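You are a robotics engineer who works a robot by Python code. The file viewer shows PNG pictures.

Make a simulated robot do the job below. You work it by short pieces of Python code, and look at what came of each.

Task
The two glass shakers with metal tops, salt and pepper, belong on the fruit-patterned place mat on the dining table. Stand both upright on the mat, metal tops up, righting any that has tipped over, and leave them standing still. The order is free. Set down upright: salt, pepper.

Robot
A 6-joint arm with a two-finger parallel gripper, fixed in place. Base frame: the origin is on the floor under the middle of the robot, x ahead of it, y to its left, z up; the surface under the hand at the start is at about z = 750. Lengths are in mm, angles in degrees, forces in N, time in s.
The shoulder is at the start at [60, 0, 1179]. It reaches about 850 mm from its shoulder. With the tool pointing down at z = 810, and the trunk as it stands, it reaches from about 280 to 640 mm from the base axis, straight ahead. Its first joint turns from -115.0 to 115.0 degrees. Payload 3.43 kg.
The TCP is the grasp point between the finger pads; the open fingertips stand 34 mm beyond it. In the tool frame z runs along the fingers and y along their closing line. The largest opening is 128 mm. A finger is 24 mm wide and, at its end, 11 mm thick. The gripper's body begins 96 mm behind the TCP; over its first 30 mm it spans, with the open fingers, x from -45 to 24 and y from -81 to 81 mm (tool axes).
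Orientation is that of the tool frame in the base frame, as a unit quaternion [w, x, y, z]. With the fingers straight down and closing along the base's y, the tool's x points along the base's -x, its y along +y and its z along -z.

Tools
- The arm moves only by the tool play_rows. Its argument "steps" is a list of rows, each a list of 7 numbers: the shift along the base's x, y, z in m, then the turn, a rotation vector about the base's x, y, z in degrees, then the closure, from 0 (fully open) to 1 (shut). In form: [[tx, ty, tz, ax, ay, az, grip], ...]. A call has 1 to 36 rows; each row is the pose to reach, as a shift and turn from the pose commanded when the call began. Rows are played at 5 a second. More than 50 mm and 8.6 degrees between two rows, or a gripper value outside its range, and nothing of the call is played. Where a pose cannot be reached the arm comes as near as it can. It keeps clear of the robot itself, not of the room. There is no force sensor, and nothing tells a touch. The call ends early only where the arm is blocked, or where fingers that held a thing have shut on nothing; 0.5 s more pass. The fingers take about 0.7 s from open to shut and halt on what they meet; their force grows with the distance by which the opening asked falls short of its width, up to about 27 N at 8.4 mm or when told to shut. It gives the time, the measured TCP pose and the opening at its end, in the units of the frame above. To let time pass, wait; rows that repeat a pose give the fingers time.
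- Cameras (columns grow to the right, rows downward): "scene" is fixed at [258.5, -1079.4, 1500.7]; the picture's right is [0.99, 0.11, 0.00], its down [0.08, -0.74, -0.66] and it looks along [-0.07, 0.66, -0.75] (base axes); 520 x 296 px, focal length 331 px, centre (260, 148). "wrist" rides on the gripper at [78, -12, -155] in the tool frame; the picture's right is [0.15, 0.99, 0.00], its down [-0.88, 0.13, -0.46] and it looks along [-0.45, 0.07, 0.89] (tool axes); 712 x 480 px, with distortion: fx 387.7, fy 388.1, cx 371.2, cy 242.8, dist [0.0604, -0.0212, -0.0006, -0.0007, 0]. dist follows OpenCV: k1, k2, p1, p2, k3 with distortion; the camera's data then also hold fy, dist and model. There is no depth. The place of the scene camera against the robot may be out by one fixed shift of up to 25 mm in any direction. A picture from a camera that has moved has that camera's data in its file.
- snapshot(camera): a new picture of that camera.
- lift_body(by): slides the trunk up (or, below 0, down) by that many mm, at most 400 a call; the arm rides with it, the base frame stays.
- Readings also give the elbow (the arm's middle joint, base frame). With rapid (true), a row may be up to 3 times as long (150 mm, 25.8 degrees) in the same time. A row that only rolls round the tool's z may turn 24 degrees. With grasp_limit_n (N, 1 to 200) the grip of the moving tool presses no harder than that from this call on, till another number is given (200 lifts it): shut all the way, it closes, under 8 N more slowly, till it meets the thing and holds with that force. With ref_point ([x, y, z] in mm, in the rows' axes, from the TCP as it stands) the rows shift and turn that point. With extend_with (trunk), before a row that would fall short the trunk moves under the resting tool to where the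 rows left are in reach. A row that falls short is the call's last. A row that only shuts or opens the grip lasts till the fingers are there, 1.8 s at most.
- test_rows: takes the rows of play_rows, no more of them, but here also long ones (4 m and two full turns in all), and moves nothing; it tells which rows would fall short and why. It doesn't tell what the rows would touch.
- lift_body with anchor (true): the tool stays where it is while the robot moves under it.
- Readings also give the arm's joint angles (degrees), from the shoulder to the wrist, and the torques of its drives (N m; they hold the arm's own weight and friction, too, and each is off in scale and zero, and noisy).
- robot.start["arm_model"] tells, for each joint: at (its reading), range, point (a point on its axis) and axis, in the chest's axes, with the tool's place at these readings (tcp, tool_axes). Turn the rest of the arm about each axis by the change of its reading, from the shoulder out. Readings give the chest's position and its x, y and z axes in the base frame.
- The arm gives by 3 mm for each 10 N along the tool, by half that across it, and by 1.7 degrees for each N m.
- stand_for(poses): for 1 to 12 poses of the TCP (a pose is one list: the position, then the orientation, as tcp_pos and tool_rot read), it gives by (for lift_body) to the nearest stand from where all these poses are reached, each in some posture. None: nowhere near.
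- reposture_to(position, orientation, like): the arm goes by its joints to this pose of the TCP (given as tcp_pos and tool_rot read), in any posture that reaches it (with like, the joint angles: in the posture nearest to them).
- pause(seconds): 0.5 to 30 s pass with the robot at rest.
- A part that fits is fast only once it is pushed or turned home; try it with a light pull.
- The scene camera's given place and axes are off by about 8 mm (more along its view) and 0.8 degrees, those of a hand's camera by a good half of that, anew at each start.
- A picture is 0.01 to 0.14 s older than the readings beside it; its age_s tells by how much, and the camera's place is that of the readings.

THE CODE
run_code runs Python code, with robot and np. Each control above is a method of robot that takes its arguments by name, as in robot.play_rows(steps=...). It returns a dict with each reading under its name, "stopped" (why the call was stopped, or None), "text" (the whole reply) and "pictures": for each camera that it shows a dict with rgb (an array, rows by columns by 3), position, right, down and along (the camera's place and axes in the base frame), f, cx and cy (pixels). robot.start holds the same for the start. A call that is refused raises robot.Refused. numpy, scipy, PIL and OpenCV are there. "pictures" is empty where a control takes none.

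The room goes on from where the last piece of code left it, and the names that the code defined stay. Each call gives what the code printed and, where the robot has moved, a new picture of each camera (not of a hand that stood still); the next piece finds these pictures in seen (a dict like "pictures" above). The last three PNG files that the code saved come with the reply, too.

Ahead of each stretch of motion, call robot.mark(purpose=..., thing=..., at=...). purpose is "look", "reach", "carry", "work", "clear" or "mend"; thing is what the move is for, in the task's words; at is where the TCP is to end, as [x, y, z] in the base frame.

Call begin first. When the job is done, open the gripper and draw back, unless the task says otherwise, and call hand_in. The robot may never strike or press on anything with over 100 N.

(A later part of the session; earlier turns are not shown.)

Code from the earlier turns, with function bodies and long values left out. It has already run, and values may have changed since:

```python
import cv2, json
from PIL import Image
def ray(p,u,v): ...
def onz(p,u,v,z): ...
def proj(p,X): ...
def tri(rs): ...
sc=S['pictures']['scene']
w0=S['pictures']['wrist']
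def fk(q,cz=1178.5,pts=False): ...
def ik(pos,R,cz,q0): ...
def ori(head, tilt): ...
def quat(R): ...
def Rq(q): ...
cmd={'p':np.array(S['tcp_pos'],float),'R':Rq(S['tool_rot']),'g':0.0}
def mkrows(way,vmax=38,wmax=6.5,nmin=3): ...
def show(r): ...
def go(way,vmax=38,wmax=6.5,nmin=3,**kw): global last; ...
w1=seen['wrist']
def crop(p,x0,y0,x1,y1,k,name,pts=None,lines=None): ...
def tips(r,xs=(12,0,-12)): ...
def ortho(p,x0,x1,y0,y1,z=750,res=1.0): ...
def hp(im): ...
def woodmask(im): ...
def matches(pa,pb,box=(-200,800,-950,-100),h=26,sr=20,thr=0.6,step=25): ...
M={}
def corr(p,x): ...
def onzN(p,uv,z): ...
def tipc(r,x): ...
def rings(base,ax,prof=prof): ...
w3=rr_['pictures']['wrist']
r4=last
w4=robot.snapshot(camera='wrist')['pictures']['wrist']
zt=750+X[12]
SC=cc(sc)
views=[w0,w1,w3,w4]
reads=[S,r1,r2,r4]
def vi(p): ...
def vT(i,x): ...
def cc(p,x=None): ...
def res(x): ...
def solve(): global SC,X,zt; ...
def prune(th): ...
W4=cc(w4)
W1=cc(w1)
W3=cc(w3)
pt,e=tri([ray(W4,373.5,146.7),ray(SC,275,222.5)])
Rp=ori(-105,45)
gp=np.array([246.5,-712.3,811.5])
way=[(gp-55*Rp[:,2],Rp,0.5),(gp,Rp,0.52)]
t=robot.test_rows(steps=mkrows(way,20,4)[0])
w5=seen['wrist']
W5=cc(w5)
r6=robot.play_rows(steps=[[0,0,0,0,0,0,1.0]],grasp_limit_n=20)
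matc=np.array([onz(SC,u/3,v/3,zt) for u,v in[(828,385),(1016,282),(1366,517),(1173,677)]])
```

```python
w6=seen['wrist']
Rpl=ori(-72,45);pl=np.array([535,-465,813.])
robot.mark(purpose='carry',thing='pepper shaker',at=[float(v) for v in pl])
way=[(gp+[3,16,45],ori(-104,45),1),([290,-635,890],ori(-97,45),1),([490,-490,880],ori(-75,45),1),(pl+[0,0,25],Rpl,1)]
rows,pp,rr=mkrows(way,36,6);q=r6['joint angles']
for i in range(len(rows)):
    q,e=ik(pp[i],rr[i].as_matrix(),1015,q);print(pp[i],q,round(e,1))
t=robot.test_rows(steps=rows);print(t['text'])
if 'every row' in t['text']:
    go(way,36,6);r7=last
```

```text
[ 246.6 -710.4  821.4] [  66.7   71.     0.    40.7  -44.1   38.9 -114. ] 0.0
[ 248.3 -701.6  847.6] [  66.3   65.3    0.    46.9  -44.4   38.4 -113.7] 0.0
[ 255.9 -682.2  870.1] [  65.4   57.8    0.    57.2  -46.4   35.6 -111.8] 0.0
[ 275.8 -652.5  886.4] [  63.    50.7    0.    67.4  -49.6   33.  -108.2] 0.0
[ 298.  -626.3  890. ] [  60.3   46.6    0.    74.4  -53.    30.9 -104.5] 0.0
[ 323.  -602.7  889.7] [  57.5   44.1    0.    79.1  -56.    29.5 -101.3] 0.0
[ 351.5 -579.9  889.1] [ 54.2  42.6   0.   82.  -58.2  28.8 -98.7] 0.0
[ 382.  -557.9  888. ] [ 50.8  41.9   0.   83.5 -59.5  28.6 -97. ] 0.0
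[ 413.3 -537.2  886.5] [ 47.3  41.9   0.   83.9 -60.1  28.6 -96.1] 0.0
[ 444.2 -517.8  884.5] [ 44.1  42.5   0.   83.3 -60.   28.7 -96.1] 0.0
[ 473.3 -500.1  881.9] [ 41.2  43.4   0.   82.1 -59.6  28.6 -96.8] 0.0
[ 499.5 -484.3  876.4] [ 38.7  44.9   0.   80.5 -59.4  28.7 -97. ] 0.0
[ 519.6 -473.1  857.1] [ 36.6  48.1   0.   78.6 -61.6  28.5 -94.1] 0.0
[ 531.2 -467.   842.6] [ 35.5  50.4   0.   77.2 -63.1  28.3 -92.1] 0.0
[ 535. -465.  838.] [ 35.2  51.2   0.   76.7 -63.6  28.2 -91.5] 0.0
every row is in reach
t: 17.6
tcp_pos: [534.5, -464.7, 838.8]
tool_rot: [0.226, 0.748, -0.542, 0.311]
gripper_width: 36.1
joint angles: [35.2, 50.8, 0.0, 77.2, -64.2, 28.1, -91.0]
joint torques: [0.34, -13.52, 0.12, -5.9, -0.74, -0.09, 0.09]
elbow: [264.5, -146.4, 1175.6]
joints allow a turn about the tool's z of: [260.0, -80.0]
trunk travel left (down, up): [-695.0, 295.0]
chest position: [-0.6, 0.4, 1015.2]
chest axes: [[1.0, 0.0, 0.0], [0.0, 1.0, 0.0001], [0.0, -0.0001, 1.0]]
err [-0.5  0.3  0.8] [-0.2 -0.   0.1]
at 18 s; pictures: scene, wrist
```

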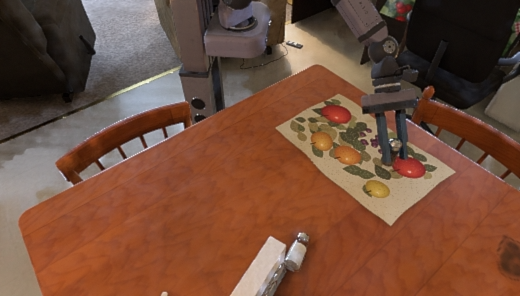

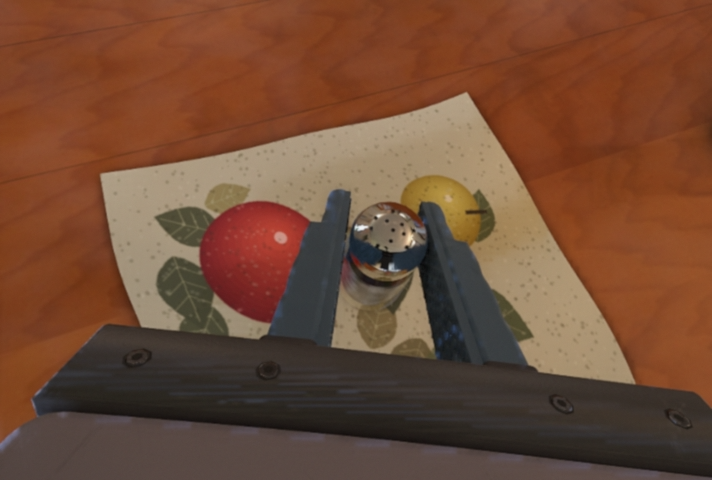

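```python
w7=seen['wrist'];s7=seen['scene']
views+= [w6,w7];reads+=[r6,r7]
for n,(pa,pb) in {'w4w6':(w4,w6),'w0w6':(w0,w6),'w1w6':(w1,w6),'w6sc':(w6,sc),'w7sc':(w7,sc),'w4w7':(w4,w7),'w1w7':(w1,w7)}.items(): M[n]=(pa,pb,matches(pa,pb,box=(-200,950,-1000,-100)))
prune(3);solve();prune(1.5);solve()
W7=cc(w7);box=(350,780,-680,-350)
A=ortho(W7,*box,zt,0.5);B=ortho(SC,*box,zt,0.5)
Image.fromarray(np.hstack([A,B])).save('a.png')
for (x,y) in [(505,-545),(615,-455),(635,-402),(660,-452),(690,-457),(527,-615)]:
    j=int((x-box[0])*2);i=int((box[3]-y)*2);h=50;s=16
    c=cv2.matchTemplate(B[i-h-s:i+h+s,j-h-s:j+h+s],cv2.GaussianBlur(A,(0,0),3)[i-h:i+h,j-h:j+h],cv2.TM_CCOEFF_NORMED);ii,jj=np.unravel_index(c.argmax(),c.shape)
    Pa=np.array([x,y,zt]);Pb=Pa+[(jj-s)/2,-(ii-s)/2,0]
    print(Pb-Pa,c.max(),tri([ray(W7,*proj(W7,Pa)[0]),ray(SC,*proj(SC,Pb)[0])]))
Image.fromarray(np.hstack([cv2.resize(w['rgb'][180:330,320:450],None,fx=5,fy=5,interpolation=cv2.INTER_CUBIC) for w in(w5,w6,w7)])).save('b.png')
```

```text
w0w1 71 71 [0.1 0.1 0. ] [0.2 0.3 0. ]
w1sc 95 95 [ 0.  -0.1  0. ] [0.4 0.6 0. ]
w0sc 228 228 [ 0.1 -0.   0. ] [0.4 0.5 0. ]
w0w4 47 47 [0.  0.1 0. ] [0.3 0.3 0. ]
w1w4 66 66 [-0. -0.  0.] [0.3 0.4 0. ]
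w4sc 58 58 [0.1 0.1 0. ] [0.4 0.5 0. ]
w0w3 31 31 [-0.  -0.1  0. ] [0.3 0.3 0. ]
w1w3 47 47 [0.  0.1 0. ] [0.3 0.3 0. ]
w3sc 35 35 [-0.  -0.1  0. ] [0.4 0.5 0. ]
w4w6 44 44 [-0.  -0.1  0. ] [0.7 0.3 0. ]
w0w6 28 28 [-0.1 -0.   0. ] [0.5 0.6 0. ]
w1w6 28 28 [-0.1 -0.1  0. ] [0.8 0.6 0. ]
w6sc 24 24 [ 0.1 -0.2  0. ] [0.6 0.7 0. ]
w7sc 42 35 [1.4 2.7 0. ] [0.4 0.6 0. ]
w4w7 16 16 [-1.8 -3.4  0. ] [0.4 0.6 0. ]
w1w7 24 24 [-1.7 -3.   0. ] [0.4 0.7 0. ]
[-5.32, -1.9, -5.83, 0.07, -0.18, 0.01, -3.99, 4.08, 26.68, -0.19, -0.03, -0.08, -0.78, 0.61, 0.4, -0.01] cost 292.3 sd z 1.1844289822777159
0 [0.57, -0.71, -1.44, 0.02, -0.07, -0.02] tcp shift [ 0.9 -0.6 -1.4]
1 [0.07, 0.39, 0.25, 0.24, 0.06, -0.21] tcp shift [-0.7  1.4 -0.3]
2 [-0.83, 0.71, 0.47, -0.12, -0.19, 0.04] tcp shift [-0.1  0.3  0.8]
3 [-0.92, 0.21, 0.7, 0.04, 0.12, 0.15] tcp shift [-0.9  0.2  0.7]
4 [1.71, 0.27, 1.04, 0.07, 0.12, -0.08] tcp shift [1.1 0.6 0.9]
5 [-0.56, -0.92, -0.87, -0.18, 0.13, -0.05] tcp shift [-1.1 -1.5 -0.5]
w0w1 71 71 [0.1 0.1 0. ] [0.2 0.3 0. ]
w1sc 95 95 [ 0.1 -0.1  0. ] [0.4 0.6 0. ]
w0sc 228 228 [ 0.1 -0.   0. ] [0.4 0.5 0. ]
w0w4 47 47 [0. 0. 0.] [0.3 0.3 0. ]
w1w4 66 66 [-0.1 -0.1  0. ] [0.3 0.4 0. ]
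w4sc 58 57 [0.1 0.1 0. ] [0.4 0.5 0. ]
w0w3 31 31 [-0.1 -0.1  0. ] [0.3 0.3 0. ]
w1w3 47 47 [0.  0.1 0. ] [0.3 0.3 0. ]
w3sc 35 35 [-0.1 -0.1  0. ] [0.4 0.5 0. ]
w4w6 44 42 [ 0.1 -0.   0. ] [0.2 0.3 0. ]
w0w6 28 27 [-0.   0.2  0. ] [0.3 0.5 0. ]
w1w6 28 25 [-0.  -0.2  0. ] [0.4 0.4 0. ]
w6sc 24 24 [ 0.1 -0.1  0. ] [0.5 0.6 0. ]
w7sc 35 35 [-0.1 -0.   0. ] [0.4 0.5 0. ]
w4w7 16 15 [0. 0. 0.] [0.3 0.4 0. ]
w1w7 24 24 [ 0.1 -0.1  0. ] [0.3 0.5 0. ]
[-5.28, -1.86, -5.9, 0.09, -0.19, 0.0, -3.66, 4.06, 26.37, -0.19, -0.05, -0.09, -0.76, 0.61, 0.42, 0.0] cost 251.3 sd z 1.18434423904786
0 [0.48, -0.78, -1.34, 0.03, -0.08, -0.01] tcp shift [ 0.8 -0.7 -1.3]
1 [0.14, 0.32, 0.35, 0.25, 0.07, -0.21] tcp shift [-0.6  1.3 -0.2]
2 [-0.77, 0.64, 0.51, -0.11, -0.19, 0.05] tcp shift [0.  0.2 0.8]
3 [-0.91, 0.1, 0.82, 0.05, 0.11, 0.16] tcp shift [-0.8  0.2  0.8]
4 [1.33, 0.66, 0.6, -0.05, 0.06, -0.06] tcp shift [1.  0.6 0.8]
5 [-0.25, -0.98, -0.79, -0.16, 0.19, -0.04] tcp shift [-0.9 -1.5 -0.5]
[3. 4. 0.] 0.5803646 (array([ 506.1, -543.4,  752.8]), [0.7, 0.7])
[1.  1.5 0. ] 0.9337953 (array([ 614.9, -454.8,  750.7]), [0.3, 0.3])
[2. 3. 0.] 0.73915607 (array([ 634.5, -402.1,  752.5]), [0.7, 0.7])
[0.5 3.  0. ] 0.9835854 (array([ 658.7, -451.5,  752.1]), [0.1, 0.1])
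[1.5 3.  0. ] 0.97579485 (array([ 689.1, -456.5,  751.9]), [0.6, 0.6])
[2.  4.5 0. ] 0.9851704 (array([ 527.4, -612.5,  752.5]), [0.3, 0.3])
at 18 s; pictures: a.png, b.png
```

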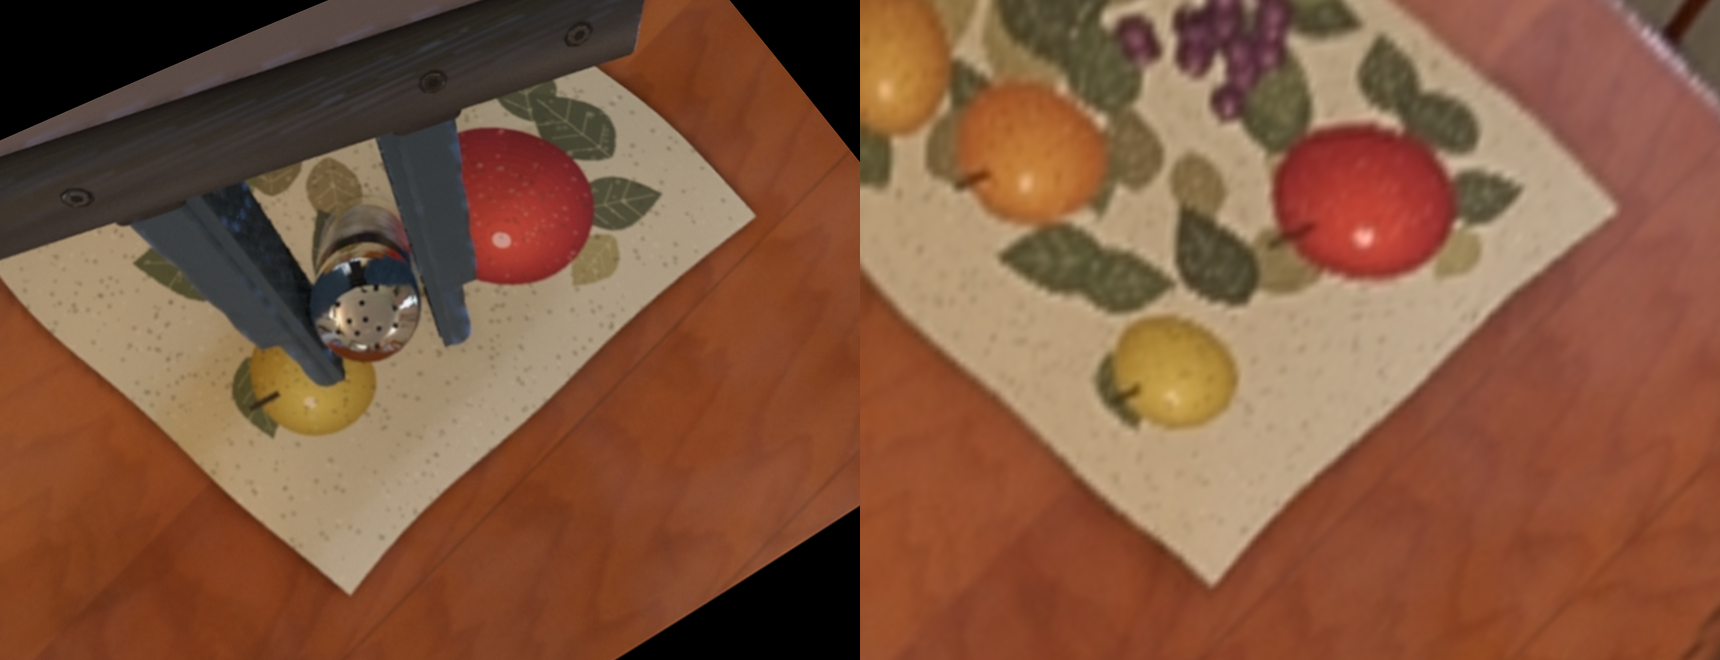

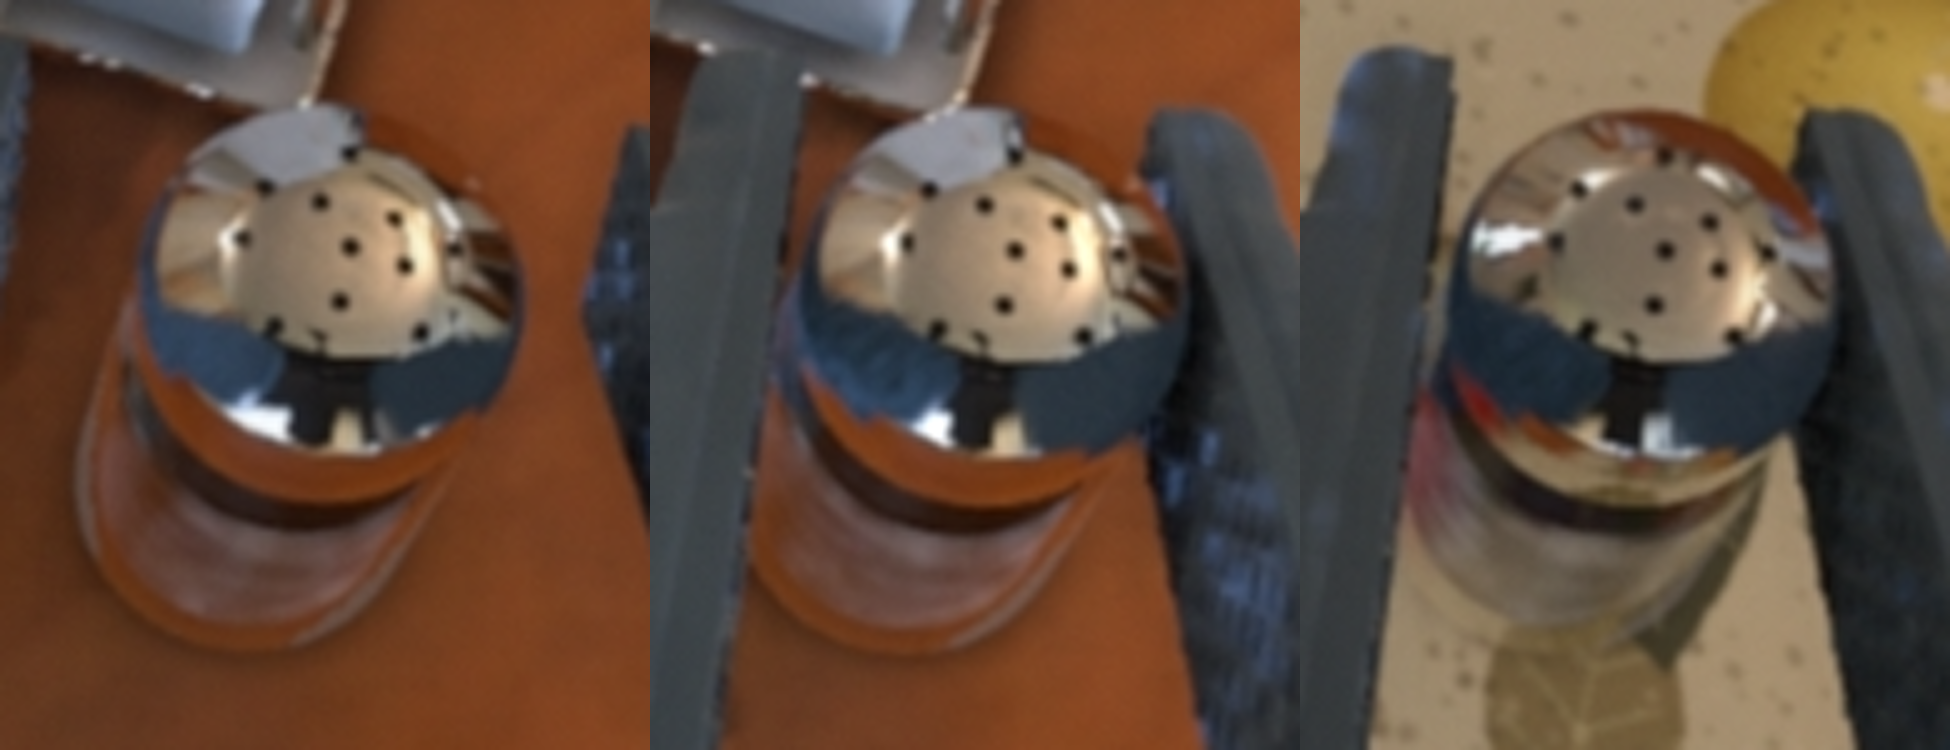

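```python
robot.mark(purpose='carry',thing='pepper shaker',at=[535,-465,815])
go([([535,-465,814.8],Rpl,1)],vmax=12,nmin=4);r8=last
w8=robot.snapshot(camera='wrist')['pictures']['wrist']
if r8['stopped'] is None:
    robot.mark(purpose='clear',thing='pepper shaker',at=[535,-465,815])
    r9=robot.play_rows(steps=[[0,0,0,0,0,0,0.42]]);cmd['g']=0.42;print(r9['text'])
W1,W3,W4,W6=[cc(w) for w in(w1,w3,w4,w6)]
crop(w6,205,135,375,325,6,'a.png')
```

```text
t: 18.9
tcp_pos: [534.2, -463.7, 816.0]
tool_rot: [0.226, 0.748, -0.542, 0.311]
gripper_width: 36.1
joint angles: [35.1, 53.5, 0.0, 77.2, -69.0, 27.0, -85.6]
joint torques: [-0.73, -12.51, -0.07, -5.76, -0.41, 0.09, 0.03]
elbow: [272.7, -149.6, 1160.1]
joints allow a turn about the tool's z of: [260.0, -80.0]
trunk travel left (down, up): [-695.0, 295.0]
chest position: [-0.5, 0.5, 1015.2]
chest axes: [[1.0, 0.0, -0.0001], [0.0, 1.0, 0.0], [0.0001, 0.0, 1.0]]
err [-0.8  1.3  1.2] [-0.2 -0.   0.1]
t: 19.4
tcp_pos: [534.2, -463.6, 816.1]
tool_rot: [0.226, 0.748, -0.542, 0.311]
gripper_width: 74.1
joint angles: [35.1, 53.5, 0.0, 77.2, -68.9, 27.1, -85.7]
joint torques: [0.03, -12.33, 0.1, -5.67, -0.55, 0.02, 0.1]
elbow: [272.7, -149.6, 1160.1]
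joints allow a turn about the tool's z of: [260.0, -80.0]
trunk travel left (down, up): [-695.0, 295.0]
chest position: [-0.6, 0.5, 1015.2]
chest axes: [[1.0, 0.0, 0.0], [0.0, 1.0, 0.0], [0.0, 0.0, 1.0]]
at 19 s; pictures: scene, wrist, a.png
```

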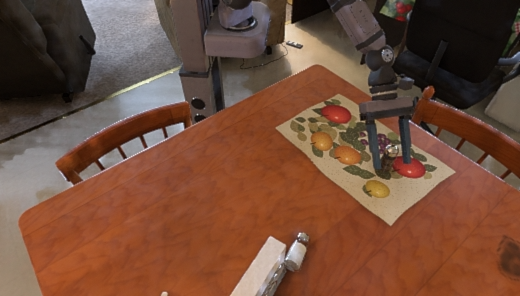

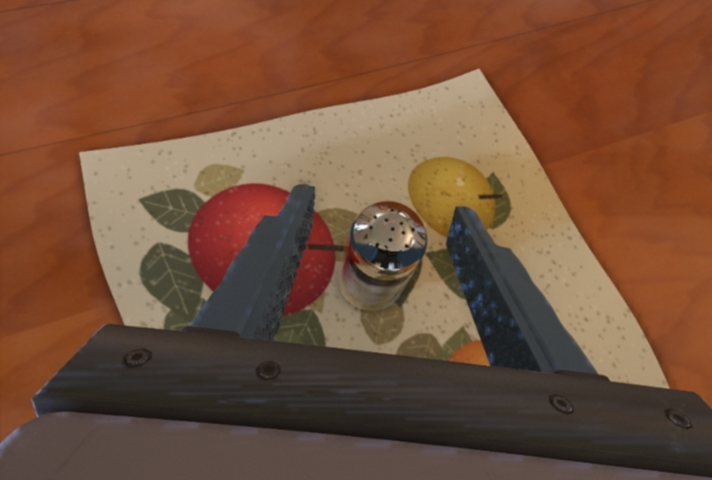

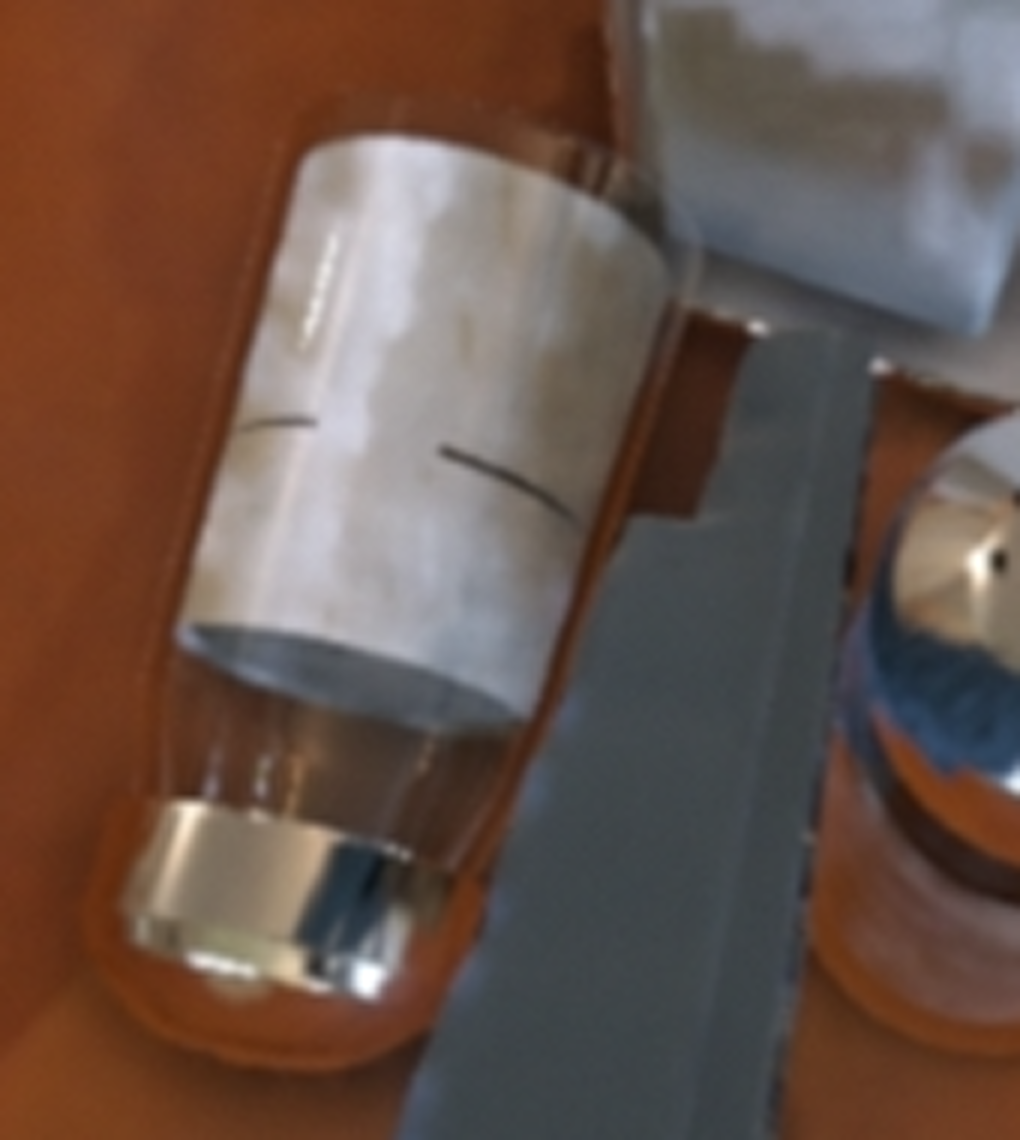

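```python
def c6(u,v): return (205+u/6,135+v/6)
ft,e=tri([ray(W1,190+278/6,605/6),ray(W3,160+300/5,40+582/5),ray(W4,240+267/6,70+603/6),ray(W6,*c6(352,678))]);print('fill top',ft,e)
for n,a,b,z in[('base',(285,135),(700,255),20.7),('mid',(212,420),(615,520),19.6),('fill',(163,630),(553,725),18.5),('cap',(92,850),(480,930),17.5)]:
    A=onz(W6,*c6(*a),zt+z);B=onz(W6,*c6(*b),zt+z);print(n,(A+B)/2,np.linalg.norm(A-B))
print('tip',onz(W6,*c6(255,1062),zt+16.5))
print('nap low l',onz(W6,*c6(668,235),zt+10),'nap low r',tri([ray(W6,*c6(980,335)),ray(W1,190+735/6,418/6),ray(W3,160+790/5,40+388/5)]))
print('nap top l',tri([ray(W6,304,4),ray(SC,210+607/8,170+598/8)]),'nap top r',tri([ray(W6,402,36),ray(SC,210+485/8,170+528/8)]))
prof=[(0,19.5),(3,20.8),(30,19.7),(52,18.5),(60,17.3),(67,15),(67.5,16.2),(78,16.2),(84,9),(86,2)]
ax=np.array([np.cos(np.radians(70.5)),np.sin(np.radians(70.5)),-0.05]);ax/=np.linalg.norm(ax);sb=np.array([306,-730.7,zt+18.5])-52*ax;print(sb,sb+86*ax)
crop(w6,205,135,375,325,6,'a.png',lines=[proj(W6,L) for L in rings(sb,ax,prof)])
crop(w4,240,70,430,240,6,'b.png',lines=[proj(W4,L) for L in rings(sb,ax,prof)+rings([247,-711.3,zt],[0,0,1],prof)])
crop(w6,270,0,460,220,5,'c.png')
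```

```text
fill top [ 306.2 -730.8  767.5] [0.5, 0.1, 0.1, 0.4]
base [ 289.  -778.3  769.9] 42.40465248588858
mid [ 299.1 -750.3  768.8] 39.224945283274586
fill [ 305.9 -730.5  767.7] 36.96603961290109
cap [ 313.7 -711.5  766.7] 35.376122704387186
tip [ 317.5 -696.5  765.7]
nap low l [ 272.1 -777.9  759.2] nap low r (array([ 239.9, -766.2,  753.1]), [0.2, 0.4, 0.2])
nap top l (array([ 271.9, -780.3,  876.9]), [0.3, 0.3]) nap top r (array([ 240.7, -765.5,  877. ]), [0.1, 0.1])
[ 288.7 -779.7  770.3] [ 317.3 -698.7  766. ]
at 19 s; pictures: a.png, b.png, c.png
```

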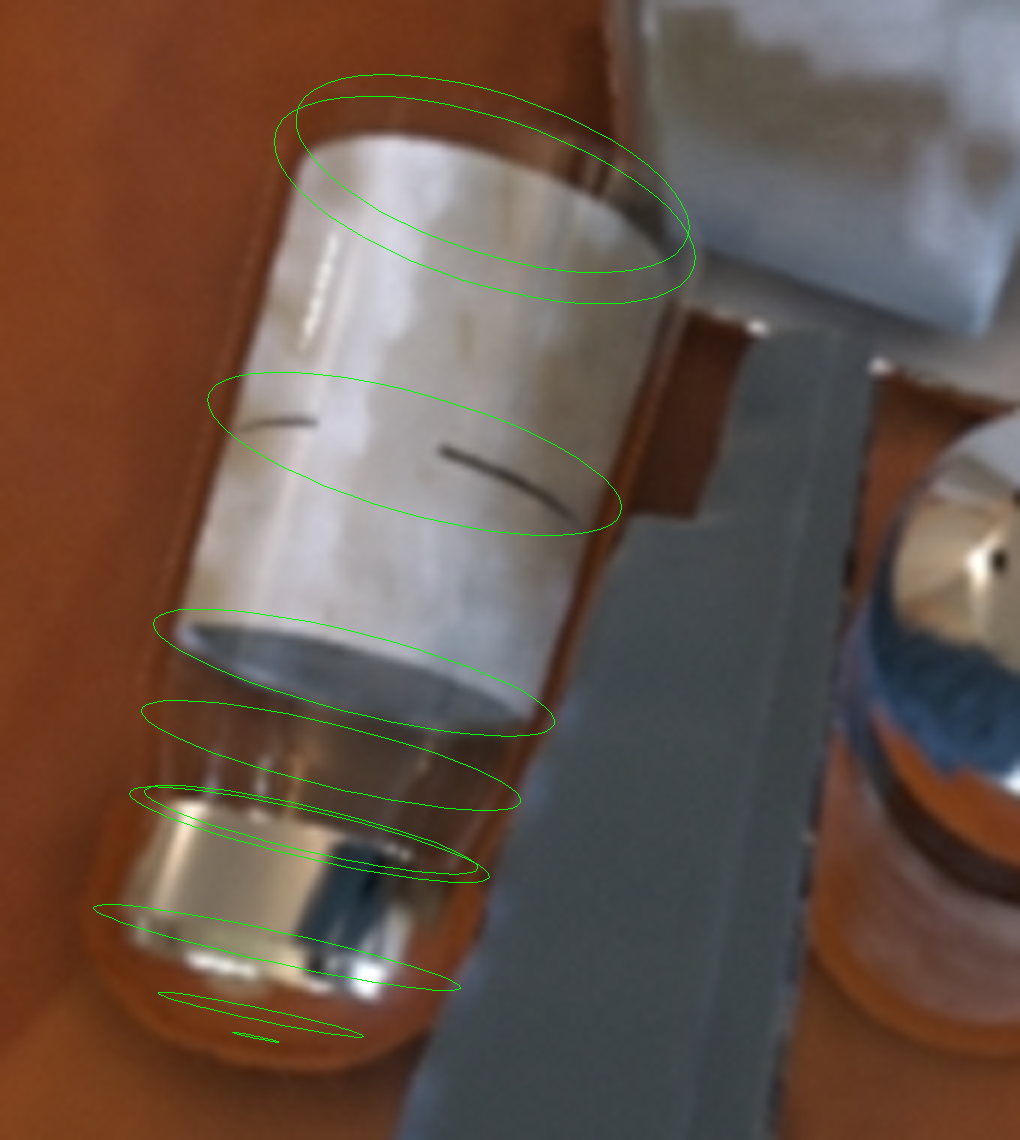

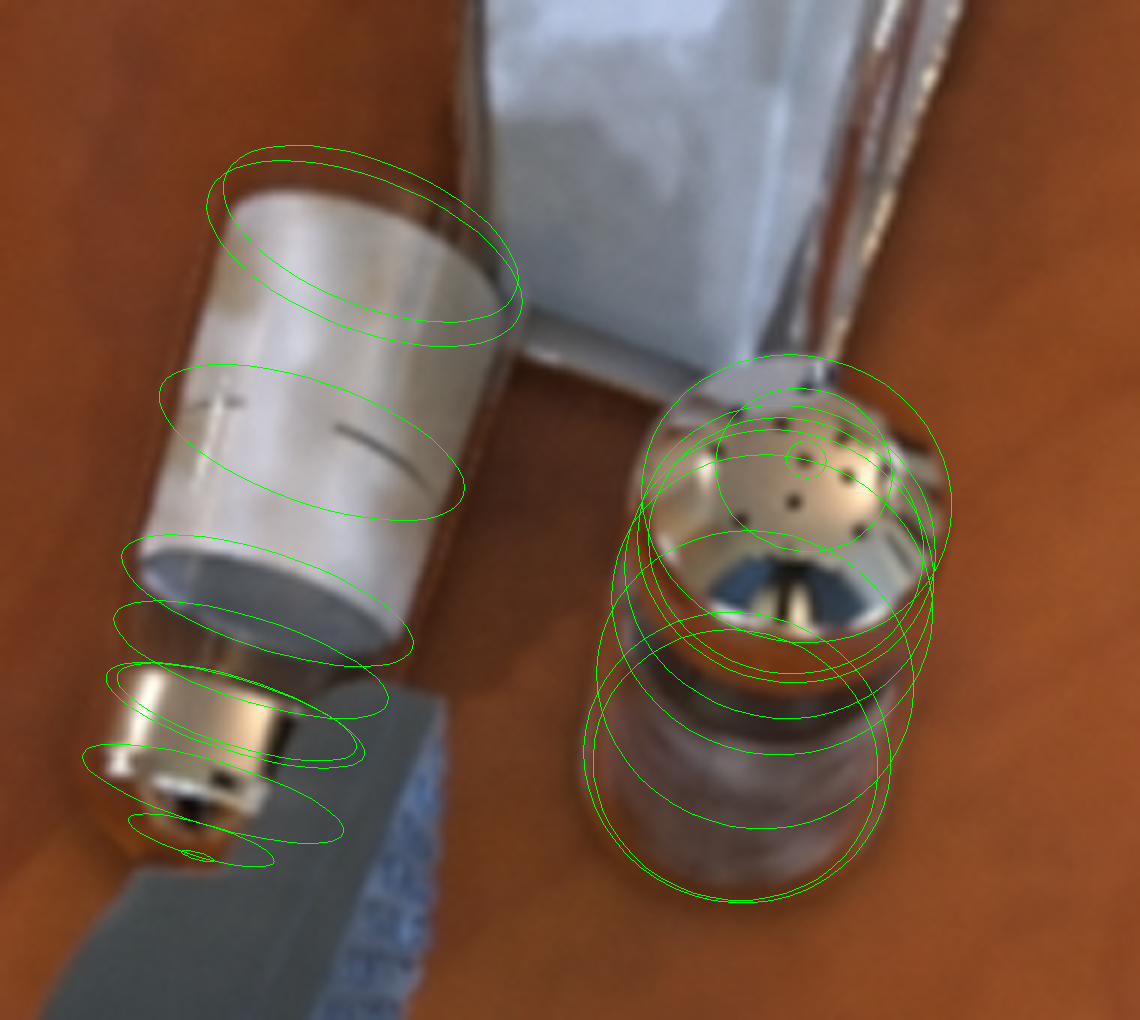

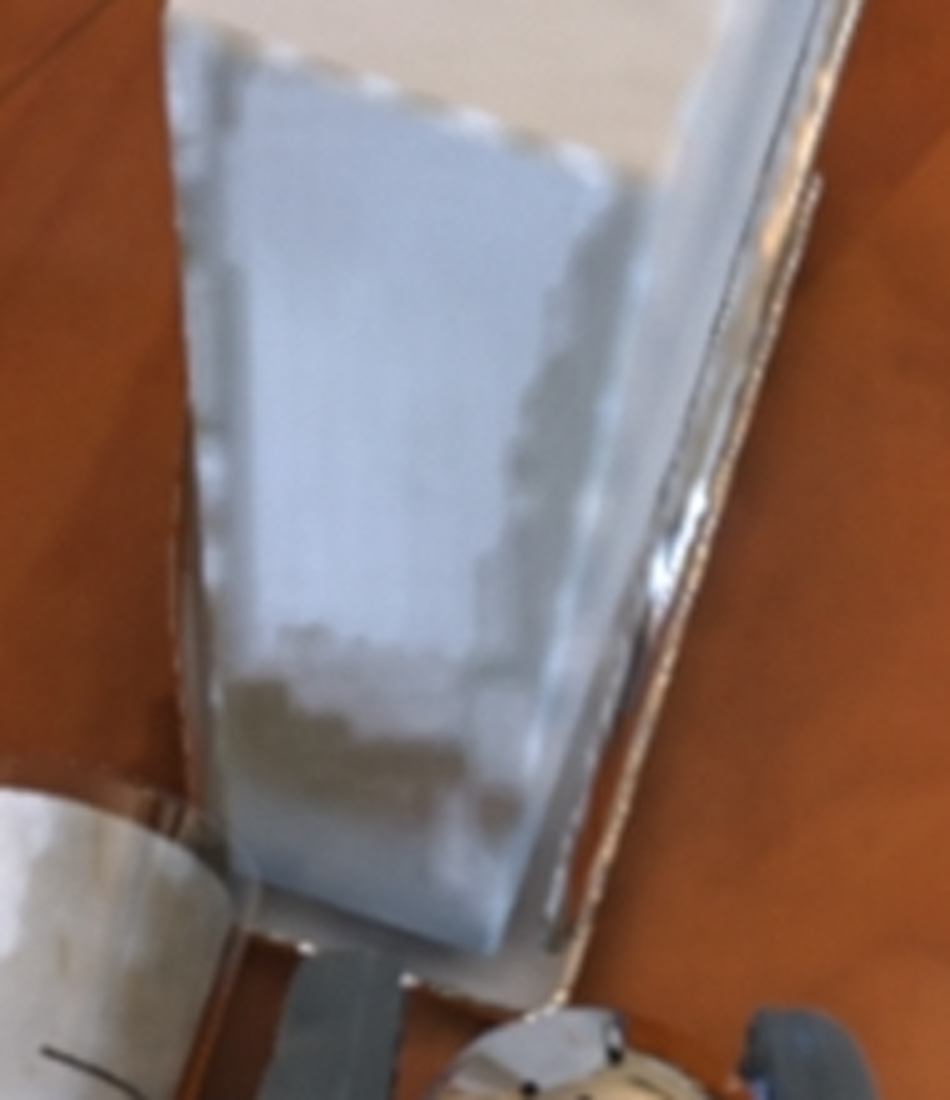

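```python
sb=np.array([289.2,-778.4,770.2]);prof=[(0,19.8),(2.5,21),(29,19.7),(50.7,18.5),(59,17.3),(66,15),(66.5,16.4),(77,16.4),(84,9),(86,2)]
def box_pts(x,y,z,s=6):
    return np.array(np.meshgrid(*[np.linspace(a,b,max(2,int(abs(b-a)/s)+1)) for a,b in(x,y,z)])).reshape(3,-1).T
def hand(w):
    P=[box_pts((-12,12),(s*w/2,s*(w/2+11)),(0,34),4) for s in(-1,1)]+[box_pts((-12,12),(s*w/2,s*(w/2+17)),(-96,0)) for s in(-1,1)]
    P+=[box_pts((-45,24),(-81,81),(-135,-96),10),box_pts((-48,48),(-48,48),(-300,-135),14),box_pts((40,100),(-38,14),(-180,-135),10)]
    return np.vstack(P)
pepxy=np.array([535,-463.])
def clear(p,R,w):
    H=hand(w)@R.T+p
    dp=np.hypot(np.maximum(np.linalg.norm(H[:,:2]-pepxy,axis=1)-20,0),np.maximum(H[:,2]-839,0)).min()
    e1=np.array([0.904,-0.428]);e2=np.array([-0.428,-0.904]);D=H[:,:2]-[256.3,-772.9]
    dn=np.sqrt(np.maximum(abs(D@e1)-27,0)**2+np.maximum(-6-D@e2,0)**2+np.maximum(H[:,2]-878,0)**2).min()
    h=(H-sb)@ax;rad=np.linalg.norm(H-sb-h[:,None]*ax,axis=1);ds=np.hypot(np.maximum(rad-np.interp(h,*zip(*prof)),0),np.maximum(np.maximum(-h,h-86),0)).min()
    return np.array([dp,dn,ds,H[:,2].min()-zt])
def salt_grasp(head=-103,tilt=62,ht=33):
    R=ori(head,tilt);a2=-np.array([np.cos(np.radians(head)),np.sin(np.radians(head)),0])
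    tip=sb+45*ax-(45-ht)*a2;tip[2]=zt+5+12*np.sin(np.radians(tilt))
    return tip-34*R[:,2],R,a2
gs,Rs,a2=salt_grasp();print(gs,clear(gs,Rs,62),ik(gs,Rs,1015,r9['joint angles']))
pre=gs+55*a2+[0,0,48]
way=[([518,-415,880],ori(-73,46),0.42),([470,-440,905],ori(-82,49),0.44),([375,-560,880],ori(-97,57),0.47),(pre,Rs,0.48)]
def check(way,v,w,q):
    rows,pp,rr=mkrows(way,v,w)
    for i in range(len(rows)):
        R=rr[i].as_matrix();q,e=ik(pp[i],R,1015,q);print(pp[i],q,round(e,1),clear(pp[i],R,max(37,128*(1-rows[i][6]))))
    t=robot.test_rows(steps=rows);print(t['text']);return t
t=check(way,36,6,r9['joint angles'])
sv=dict(cmd);cmd.update(p=gs,R=Rs,g=1)
way2=[(gs+22*a2+[0,0,30],Rs,1),([335,-620,875],ori(-104,42),1),([400,-420,880],ori(-110,-18),1),([420,-365,845],ori(-110,-30.7),1)]
rows,pp,rr=mkrows(way2,36,6);q=ik(gs,Rs,1015,r9['joint angles'])[0]
for i in range(len(rows)):
    R=rr[i].as_matrix();q,e=ik(pp[i],R,1015,q);print(pp[i],q,round(e,1),clear(pp[i],R,38))
cmd.update(sv)
```

```text
[ 308.3 -718.5  780.8] [103.8  21.6   9.3   5. ] (array([ 59.3,  85. ,   0. ,  32.2, -78.4,  38.5, -80.6]), np.float64(4.348658805445851e-13))
[ 534.8 -455.3  823.1] [ 34.3  51.9   0.   78.6 -68.4  27.9 -85.4] 0.0 [ 15.  351.9 269.5  41.3]
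[ 531.6 -432.6  845.9] [ 32.1  46.8   0.   83.9 -68.8  29.6 -83.3] 0.0 [ 11.2 368.3 288.7  64.2]
[ 523.  -416.7  870.9] [ 30.8  41.5   0.   88.6 -68.4  31.  -82.7] 0.0 [ 23.3 376.6 302.3  89.4]
[ 506.7 -418.7  890.5] [ 30.9  38.3   0.   90.9 -68.6  33.7 -81. ] 0.0 [ 27.1 366.9 299.2 109.3]
[ 475.3 -436.3  904.5] [ 33.   36.    0.   93.2 -70.8  36.2 -77.1] 0.0 [ 34.  338.1 278.  123.7]
[ 450.9 -456.4  903.9] [ 35.2  36.3   0.   94.2 -74.7  37.4 -72.4] 0.0 [ 37.8 310.8 254.  123.6]
[ 428.4 -481.7  899.7] [ 38.1  37.8   0.   93.7 -78.5  38.2 -68.6] 0.0 [ 58.6 279.5 226.2 120. ]
[ 407.3 -510.1  893.4] [ 41.1  40.5   0.   91.6 -81.7  39.  -65.5] 0.0 [ 79.9 246.1 196.9 114.3]
[ 388.  -539.4  885.8] [ 44.   43.9   0.   88.3 -84.1  40.  -63.3] 0.0 [ 76.  212.8 167.6 107.4]
[ 370.5 -567.2  877.7] [ 46.6  47.6   0.   84.2 -85.9  40.9 -61.9] 0.0 [ 73.5 181.6 139.8 100. ]
[ 354.5 -594.7  867. ] [ 49.4  51.6   0.   80.  -88.1  40.6 -61.2] 0.0 [ 81.6 150.7 111.1  89.8]
[ 339.8 -622.5  853.2] [ 52.   56.5   0.   74.3 -89.5  40.6 -61. ] 0.0 [ 88.4 120.1  83.2  76.5]
[ 328.7 -646.   840.1] [ 53.9  61.3   0.   68.2 -90.   40.6 -61.8] 0.0 [100.2  94.8  62.7  63.9]
[ 322.6 -660.1  831.7] [ 55.   64.6   0.   63.7 -89.7  40.7 -62.9] 0.0 [110.2  79.8  48.9  55.8]
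[ 320.6 -664.9  828.8] [ 55.3  65.8   0.   62.1 -89.5  40.7 -63.4] 0.0 [111.2  74.9  45.   53. ]
every row is in reach
[ 309.3 -713.7  788.2] [ 59.   81.8   0.   37.2 -80.6  38.4 -77.6] 0.0 [105.5  29.    0.   12.4]
[ 312.7 -698.9  808.6] [ 57.9  74.7   0.   47.8 -84.5  38.9 -71.9] 0.0 [110.4  43.8   5.8  32.8]
[ 318.3 -677.7  832.5] [ 57.1  67.1   0.   54.5 -75.   38.7 -79.3] 0.0 [126.9  66.   29.6  54.6]
[ 324.5 -655.4  855.3] [ 56.3  61.1   0.   57.8 -62.9  40.  -89.7] 0.0 [127.8  90.   63.3  75.4]
[ 331.  -633.2  871.3] [ 55.7  57.    0.   58.8 -51.5  42.8 -99.3] 0.0 [133.4 114.3  88.1  89.6]
[ 337.3 -612.4  875.4] [  55.3   55.     0.    58.5  -42.    46.1 -106.6] 0.0 [130.7 137.5 105.7  92.3]
[ 343.2 -592.9  876.4] [  55.1   54.     0.    57.3  -33.8   49.9 -112.4] 0.0 [128.5 159.8 118.5  92.1]
[ 349.  -574.3  877.2] [  55.2   53.6    0.    55.4  -26.4   54.4 -117.3] 0.0 [129.1 181.6 132.6  92.1]
[ 354.6 -556.2  877.9] [  55.4   53.8    0.    52.8  -20.    59.4 -121.2] 0.0 [131.3 203.1 148.3  92.3]
[ 360.2 -538.6  878.5] [  55.7   54.5    0.    49.8  -14.3   64.6 -124.2] 0.0 [134.6 224.5 165.2  92.8]
[ 365.9 -521.   879. ] [  56.    55.6    0.    46.5   -9.1   70.1 -126.4] 0.0 [128.9 246.1 183.3  93.6]
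[ 371.8 -503.2  879.4] [  56.4   57.     0.    43.1   -4.4   75.6 -127.8] 0.0 [118.2 248.  202.3  94.6]
[ 377.8 -485.1  879.6] [  56.8   58.6    0.    39.8    0.1   80.9 -128.6] 0.0 [106.5 247.4 222.5  96. ]
[ 384.2 -466.3  879.8] [  57.2   60.1    0.    36.9    4.5   85.8 -128.8] 0.0 [ 97.7 247.9 243.9  95.4]
[ 390.9 -446.5  879.9] [  57.4   61.4    0.    35.1    8.8   90.  -128.6] 0.0 [ 92.7 250.3 264.2  94.9]
[ 398.1 -425.6  880. ] [  57.5   62.2    0.    34.8   13.1   93.2 -128.1] 0.0 [ 91.8 255.2 259.7  94.7]
[ 406.1 -402.9  874.1] [  57.5   62.1    0.    37.5   17.5   94.1 -128.4] 0.0 [ 91.  261.5 253.1  88.8]
[ 413.7 -382.1  858.5] [  57.2   62.2    0.    41.9   21.2   92.7 -129.4] 0.0 [ 89.4 261.6 243.7  73.5]
[ 418.4 -369.3  848.2] [  57.    62.6    0.    44.3   23.4   91.9 -130.1] 0.0 [ 91.3 263.  239.8  63.5]
[ 420. -365.  845.] [  56.9   62.8    0.    45.    24.1   91.7 -130.4] 0.0 [ 87.5 264.  239.1  60.4]
at 19 s; pictures: scene, wrist
```

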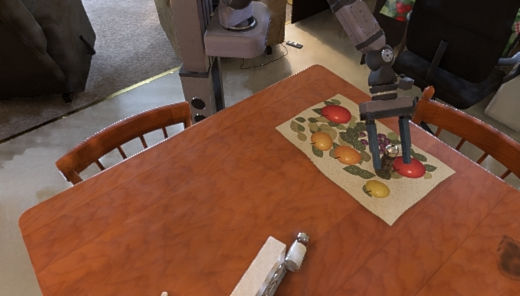

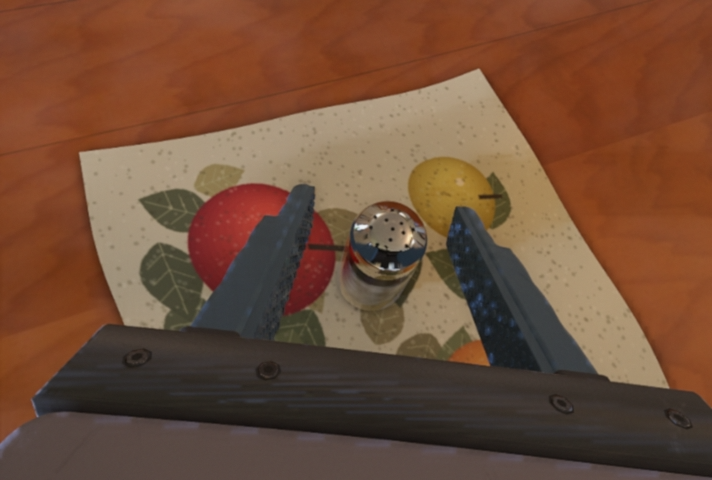

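```python
way=[([526,-438,845],Rpl,0.42),([515,-418,880],ori(-73,46),0.42),([470,-440,902],ori(-82,49),0.44),([375,-560,880],ori(-97,57),0.47),(pre,Rs,0.48)]
t=check(way,36,6,r9['joint angles'])
robot.mark(purpose='reach',thing='salt shaker',at=[float(v) for v in gs])
if 'every row' in t['text']:
    go(way,36,6);r10=last
```

```text
[ 533.3 -458.9  820.6] [ 34.7  52.3   0.   78.3 -68.3  27.4 -85.8] 0.0 [ 16.8 348.2 265.6  38.8]
[ 527.8 -442.4  839.1] [ 33.5  47.8   0.   83.1 -68.7  28.2 -84.5] 0.0 [ 16.6 358.1 277.5  57.4]
[ 519.9 -422.2  868.6] [ 31.7  41.7   0.   88.5 -68.5  30.2 -83.3] 0.0 [ 20.5 370.3 295.6  87. ]
[ 503.5 -421.4  889.9] [ 31.4  38.2   0.   91.2 -69.1  33.3 -80.7] 0.0 [ 24.3 363.  295.3 108.7]
[ 473.5 -437.7  901.8] [ 33.1  36.3   0.   93.4 -71.5  36.2 -76.2] 0.0 [ 31.3 336.2 275.2 121.1]
[ 449.8 -457.1  900.9] [ 35.3  36.6   0.   94.4 -75.4  37.4 -71.5] 0.0 [ 35.9 309.7 251.7 120.6]
[ 427.4 -482.4  897.2] [ 38.1  38.1   0.   93.8 -79.1  38.2 -67.9] 0.0 [ 58.5 278.5 224.2 117.5]
[ 406.5 -511.   891.7] [ 41.2  40.7   0.   91.6 -82.1  39.  -65.1] 0.0 [ 80.  245.  195.2 112.6]
[ 387.3 -540.4  885. ] [ 44.1  44.1   0.   88.1 -84.3  40.  -63.1] 0.0 [ 75.3 211.7 166.3 106.6]
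[ 370.  -568.1  877.6] [ 46.7  47.7   0.   84.1 -86.   40.8 -61.9] 0.0 [ 73.8 180.6 139.  100. ]
[ 354.1 -595.3  867.2] [ 49.5  51.6   0.   79.9 -88.   40.6 -61.2] 0.0 [ 82.1 150.  110.7  90. ]
[ 339.6 -622.9  853.4] [ 52.   56.5   0.   74.2 -89.5  40.6 -61.1] 0.0 [ 88.7 119.6  83.1  76.7]
[ 328.6 -646.2  840.2] [ 53.9  61.3   0.   68.2 -89.9  40.6 -61.9] 0.0 [100.3  94.6  62.7  64. ]
[ 322.5 -660.2  831.7] [ 55.   64.6   0.   63.7 -89.7  40.7 -62.9] 0.0 [110.3  79.8  48.9  55.8]
[ 320.6 -664.9  828.8] [ 55.3  65.8   0.   62.1 -89.5  40.7 -63.4] 0.0 [111.2  74.9  45.   53. ]
every row is in reach
t: 22.9
tcp_pos: [321.8, -663.0, 827.9]
tool_rot: [-0.403, -0.535, 0.669, -0.322]
gripper_width: 68.0
joint angles: [55.3, 65.5, 0.0, 62.8, -90.3, 40.7, -62.6]
joint torques: [-0.14, -14.05, 0.36, -5.49, -1.05, 0.49, 0.15]
elbow: [223.3, -235.0, 1104.2]
joints allow a turn about the tool's z of: [230.0, -110.0]
trunk travel left (down, up): [-695.0, 295.0]
chest position: [-0.5, 0.4, 1015.2]
chest axes: [[1.0, 0.0, -0.0001], [0.0, 1.0, 0.0001], [0.0001, -0.0001, 1.0]]
err [ 1.2  1.9 -0.9] [-0.1  0.   0.3]
at 23 s; pictures: scene, wrist
```

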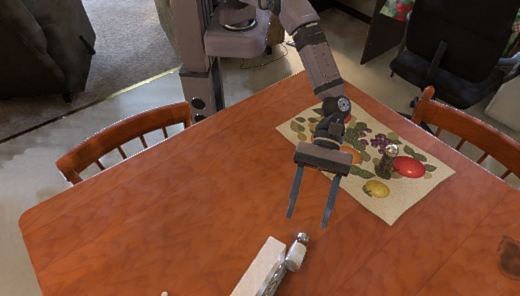

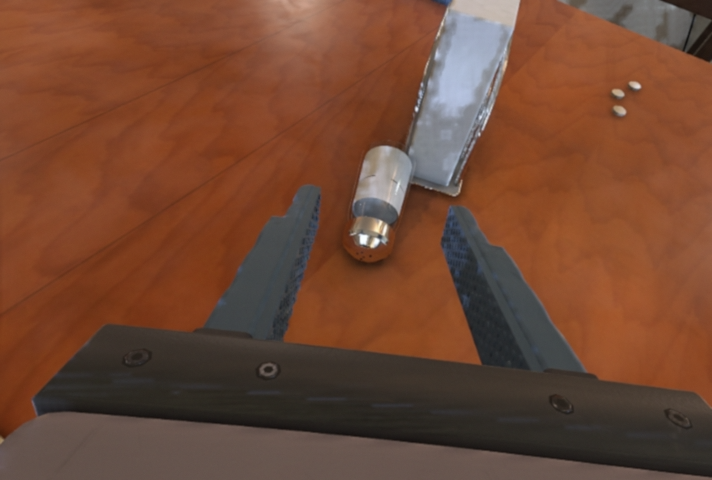

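```python
w10=robot.snapshot(camera='wrist')['pictures']['wrist'];W10=cc(w10)
crop(w10,320,120,480,280,6,'a.png',lines=[proj(W10,L) for L in rings(sb,ax,prof)])
crop(w10,320,120,480,280,6,'b.png')
views+=[w10];reads+=[r10]
for n,(pa,pb) in {'w4w10':(w4,w10),'w6w10':(w6,w10),'w1w10':(w1,w10),'w7w10':(w7,w10),'w0w10':(w0,w10)}.items(): M[n]=(pa,pb,matches(pa,pb,box=(-200,950,-1000,-100)))
import io,contextlib
with contextlib.redirect_stdout(io.StringIO()):
    prune(4);solve();prune(1.5)
solve()
```

```text
[-5.27, -2.07, -5.7, 0.04, -0.19, -0.0, -3.77, 4.06, 26.82, -0.2, -0.06, -0.11, -1.07, 0.61, 0.39, 0.09] cost 298.9 sd z 1.0889515521303914
0 [0.58, -0.92, -1.56, 0.03, -0.03, 0.0] tcp shift [ 0.7 -0.8 -1.6]
1 [-0.27, 0.54, 0.15, 0.22, 0.06, -0.18] tcp shift [-0.9  1.4 -0.3]
2 [-0.99, 0.82, 0.32, -0.13, -0.19, 0.06] tcp shift [-0.2  0.3  0.7]
3 [-1.16, 0.3, 0.58, 0.03, 0.11, 0.17] tcp shift [-1.1  0.3  0.6]
4 [1.24, 0.73, 0.43, -0.03, 0.08, -0.05] tcp shift [0.8 0.7 0.6]
5 [-0.58, -0.99, -0.58, -0.12, 0.17, -0.03] tcp shift [-1.2 -1.4 -0.4]
6 [1.2, -0.52, 0.86, 0.11, -0.04, -0.08] tcp shift [ 1.  -0.2  0.4]
at 23 s; pictures: a.png, b.png
```

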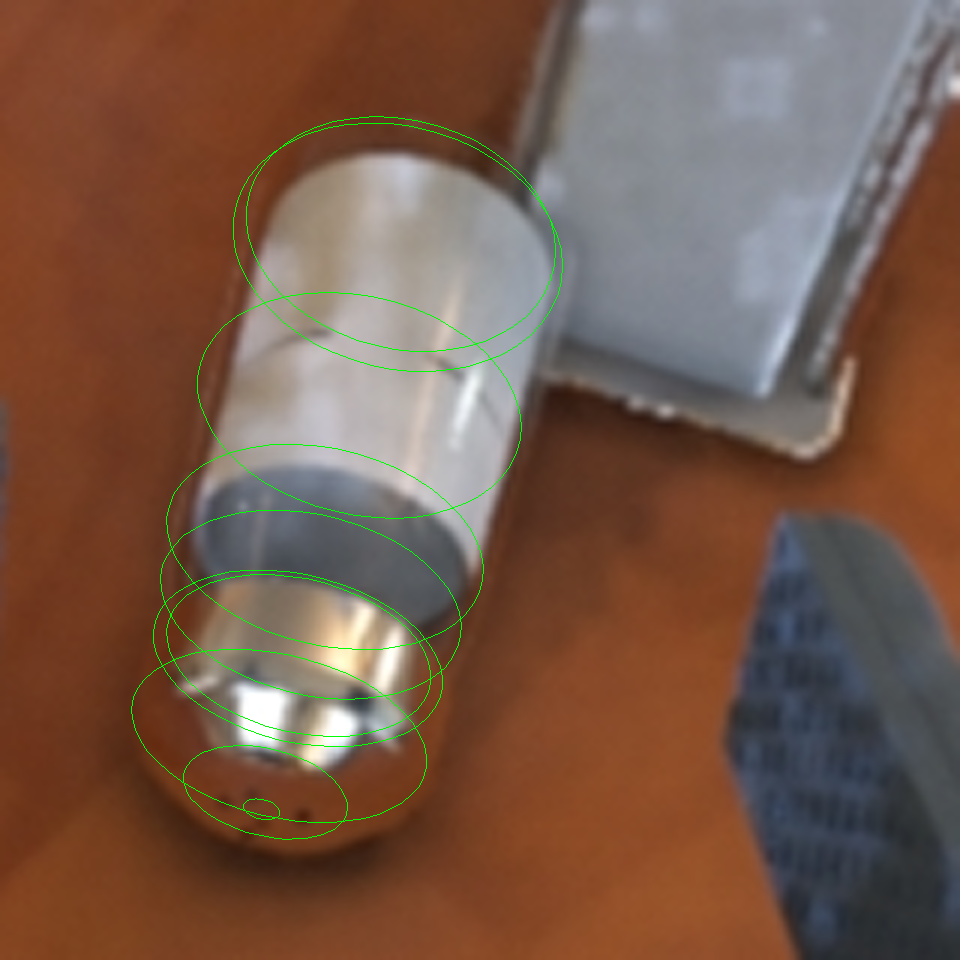

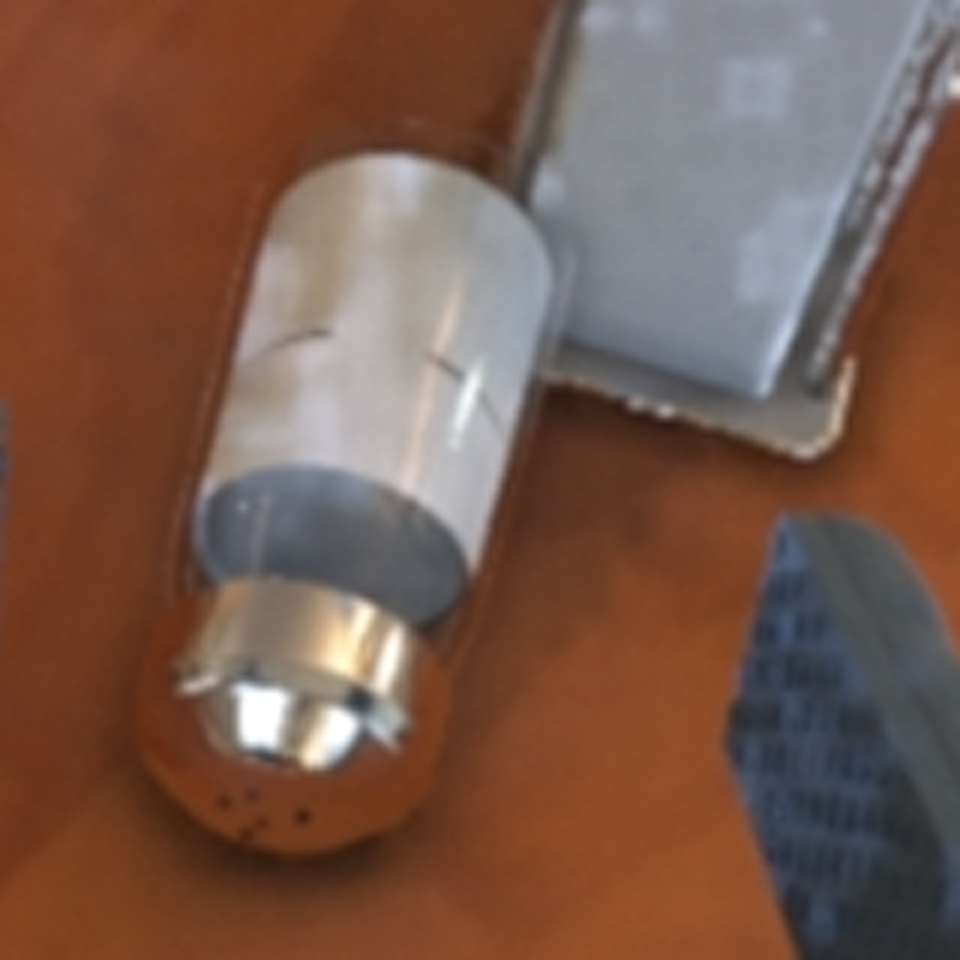

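```python
robot.mark(purpose='reach',thing='salt shaker',at=[float(v) for v in gs])
gsc=gs+[-1.5,-1,0.5]
go([(gsc,Rs,0.49)],vmax=18);r11=last
w11=robot.snapshot(camera='wrist')['pictures']['wrist'];W11=cc(w11)
crop(w11,290,140,490,350,5,'a.png',lines=[proj(W11,L) for L in rings(sb,ax,prof)])
```

```text
t: 24.7
tcp_pos: [306.4, -719.7, 780.1]
tool_rot: [-0.404, -0.535, 0.669, -0.321]
gripper_width: 64.8
joint angles: [59.6, 84.2, 0.0, 33.9, -79.7, 38.0, -79.4]
joint torques: [-0.09, -14.18, -0.3, -6.04, -1.08, 0.09, 0.17]
elbow: [211.5, -257.0, 1009.9]
joints allow a turn about the tool's z of: [250.0, -90.0]
trunk travel left (down, up): [-695.0, 295.0]
chest position: [-0.6, 0.5, 1015.2]
chest axes: [[1.0, 0.0, 0.0001], [0.0, 1.0, 0.0], [-0.0001, 0.0, 1.0]]
err [-0.4 -0.2 -1.2] [-0.1  0.2  0.2]
at 25 s; pictures: scene, wrist, a.png
```

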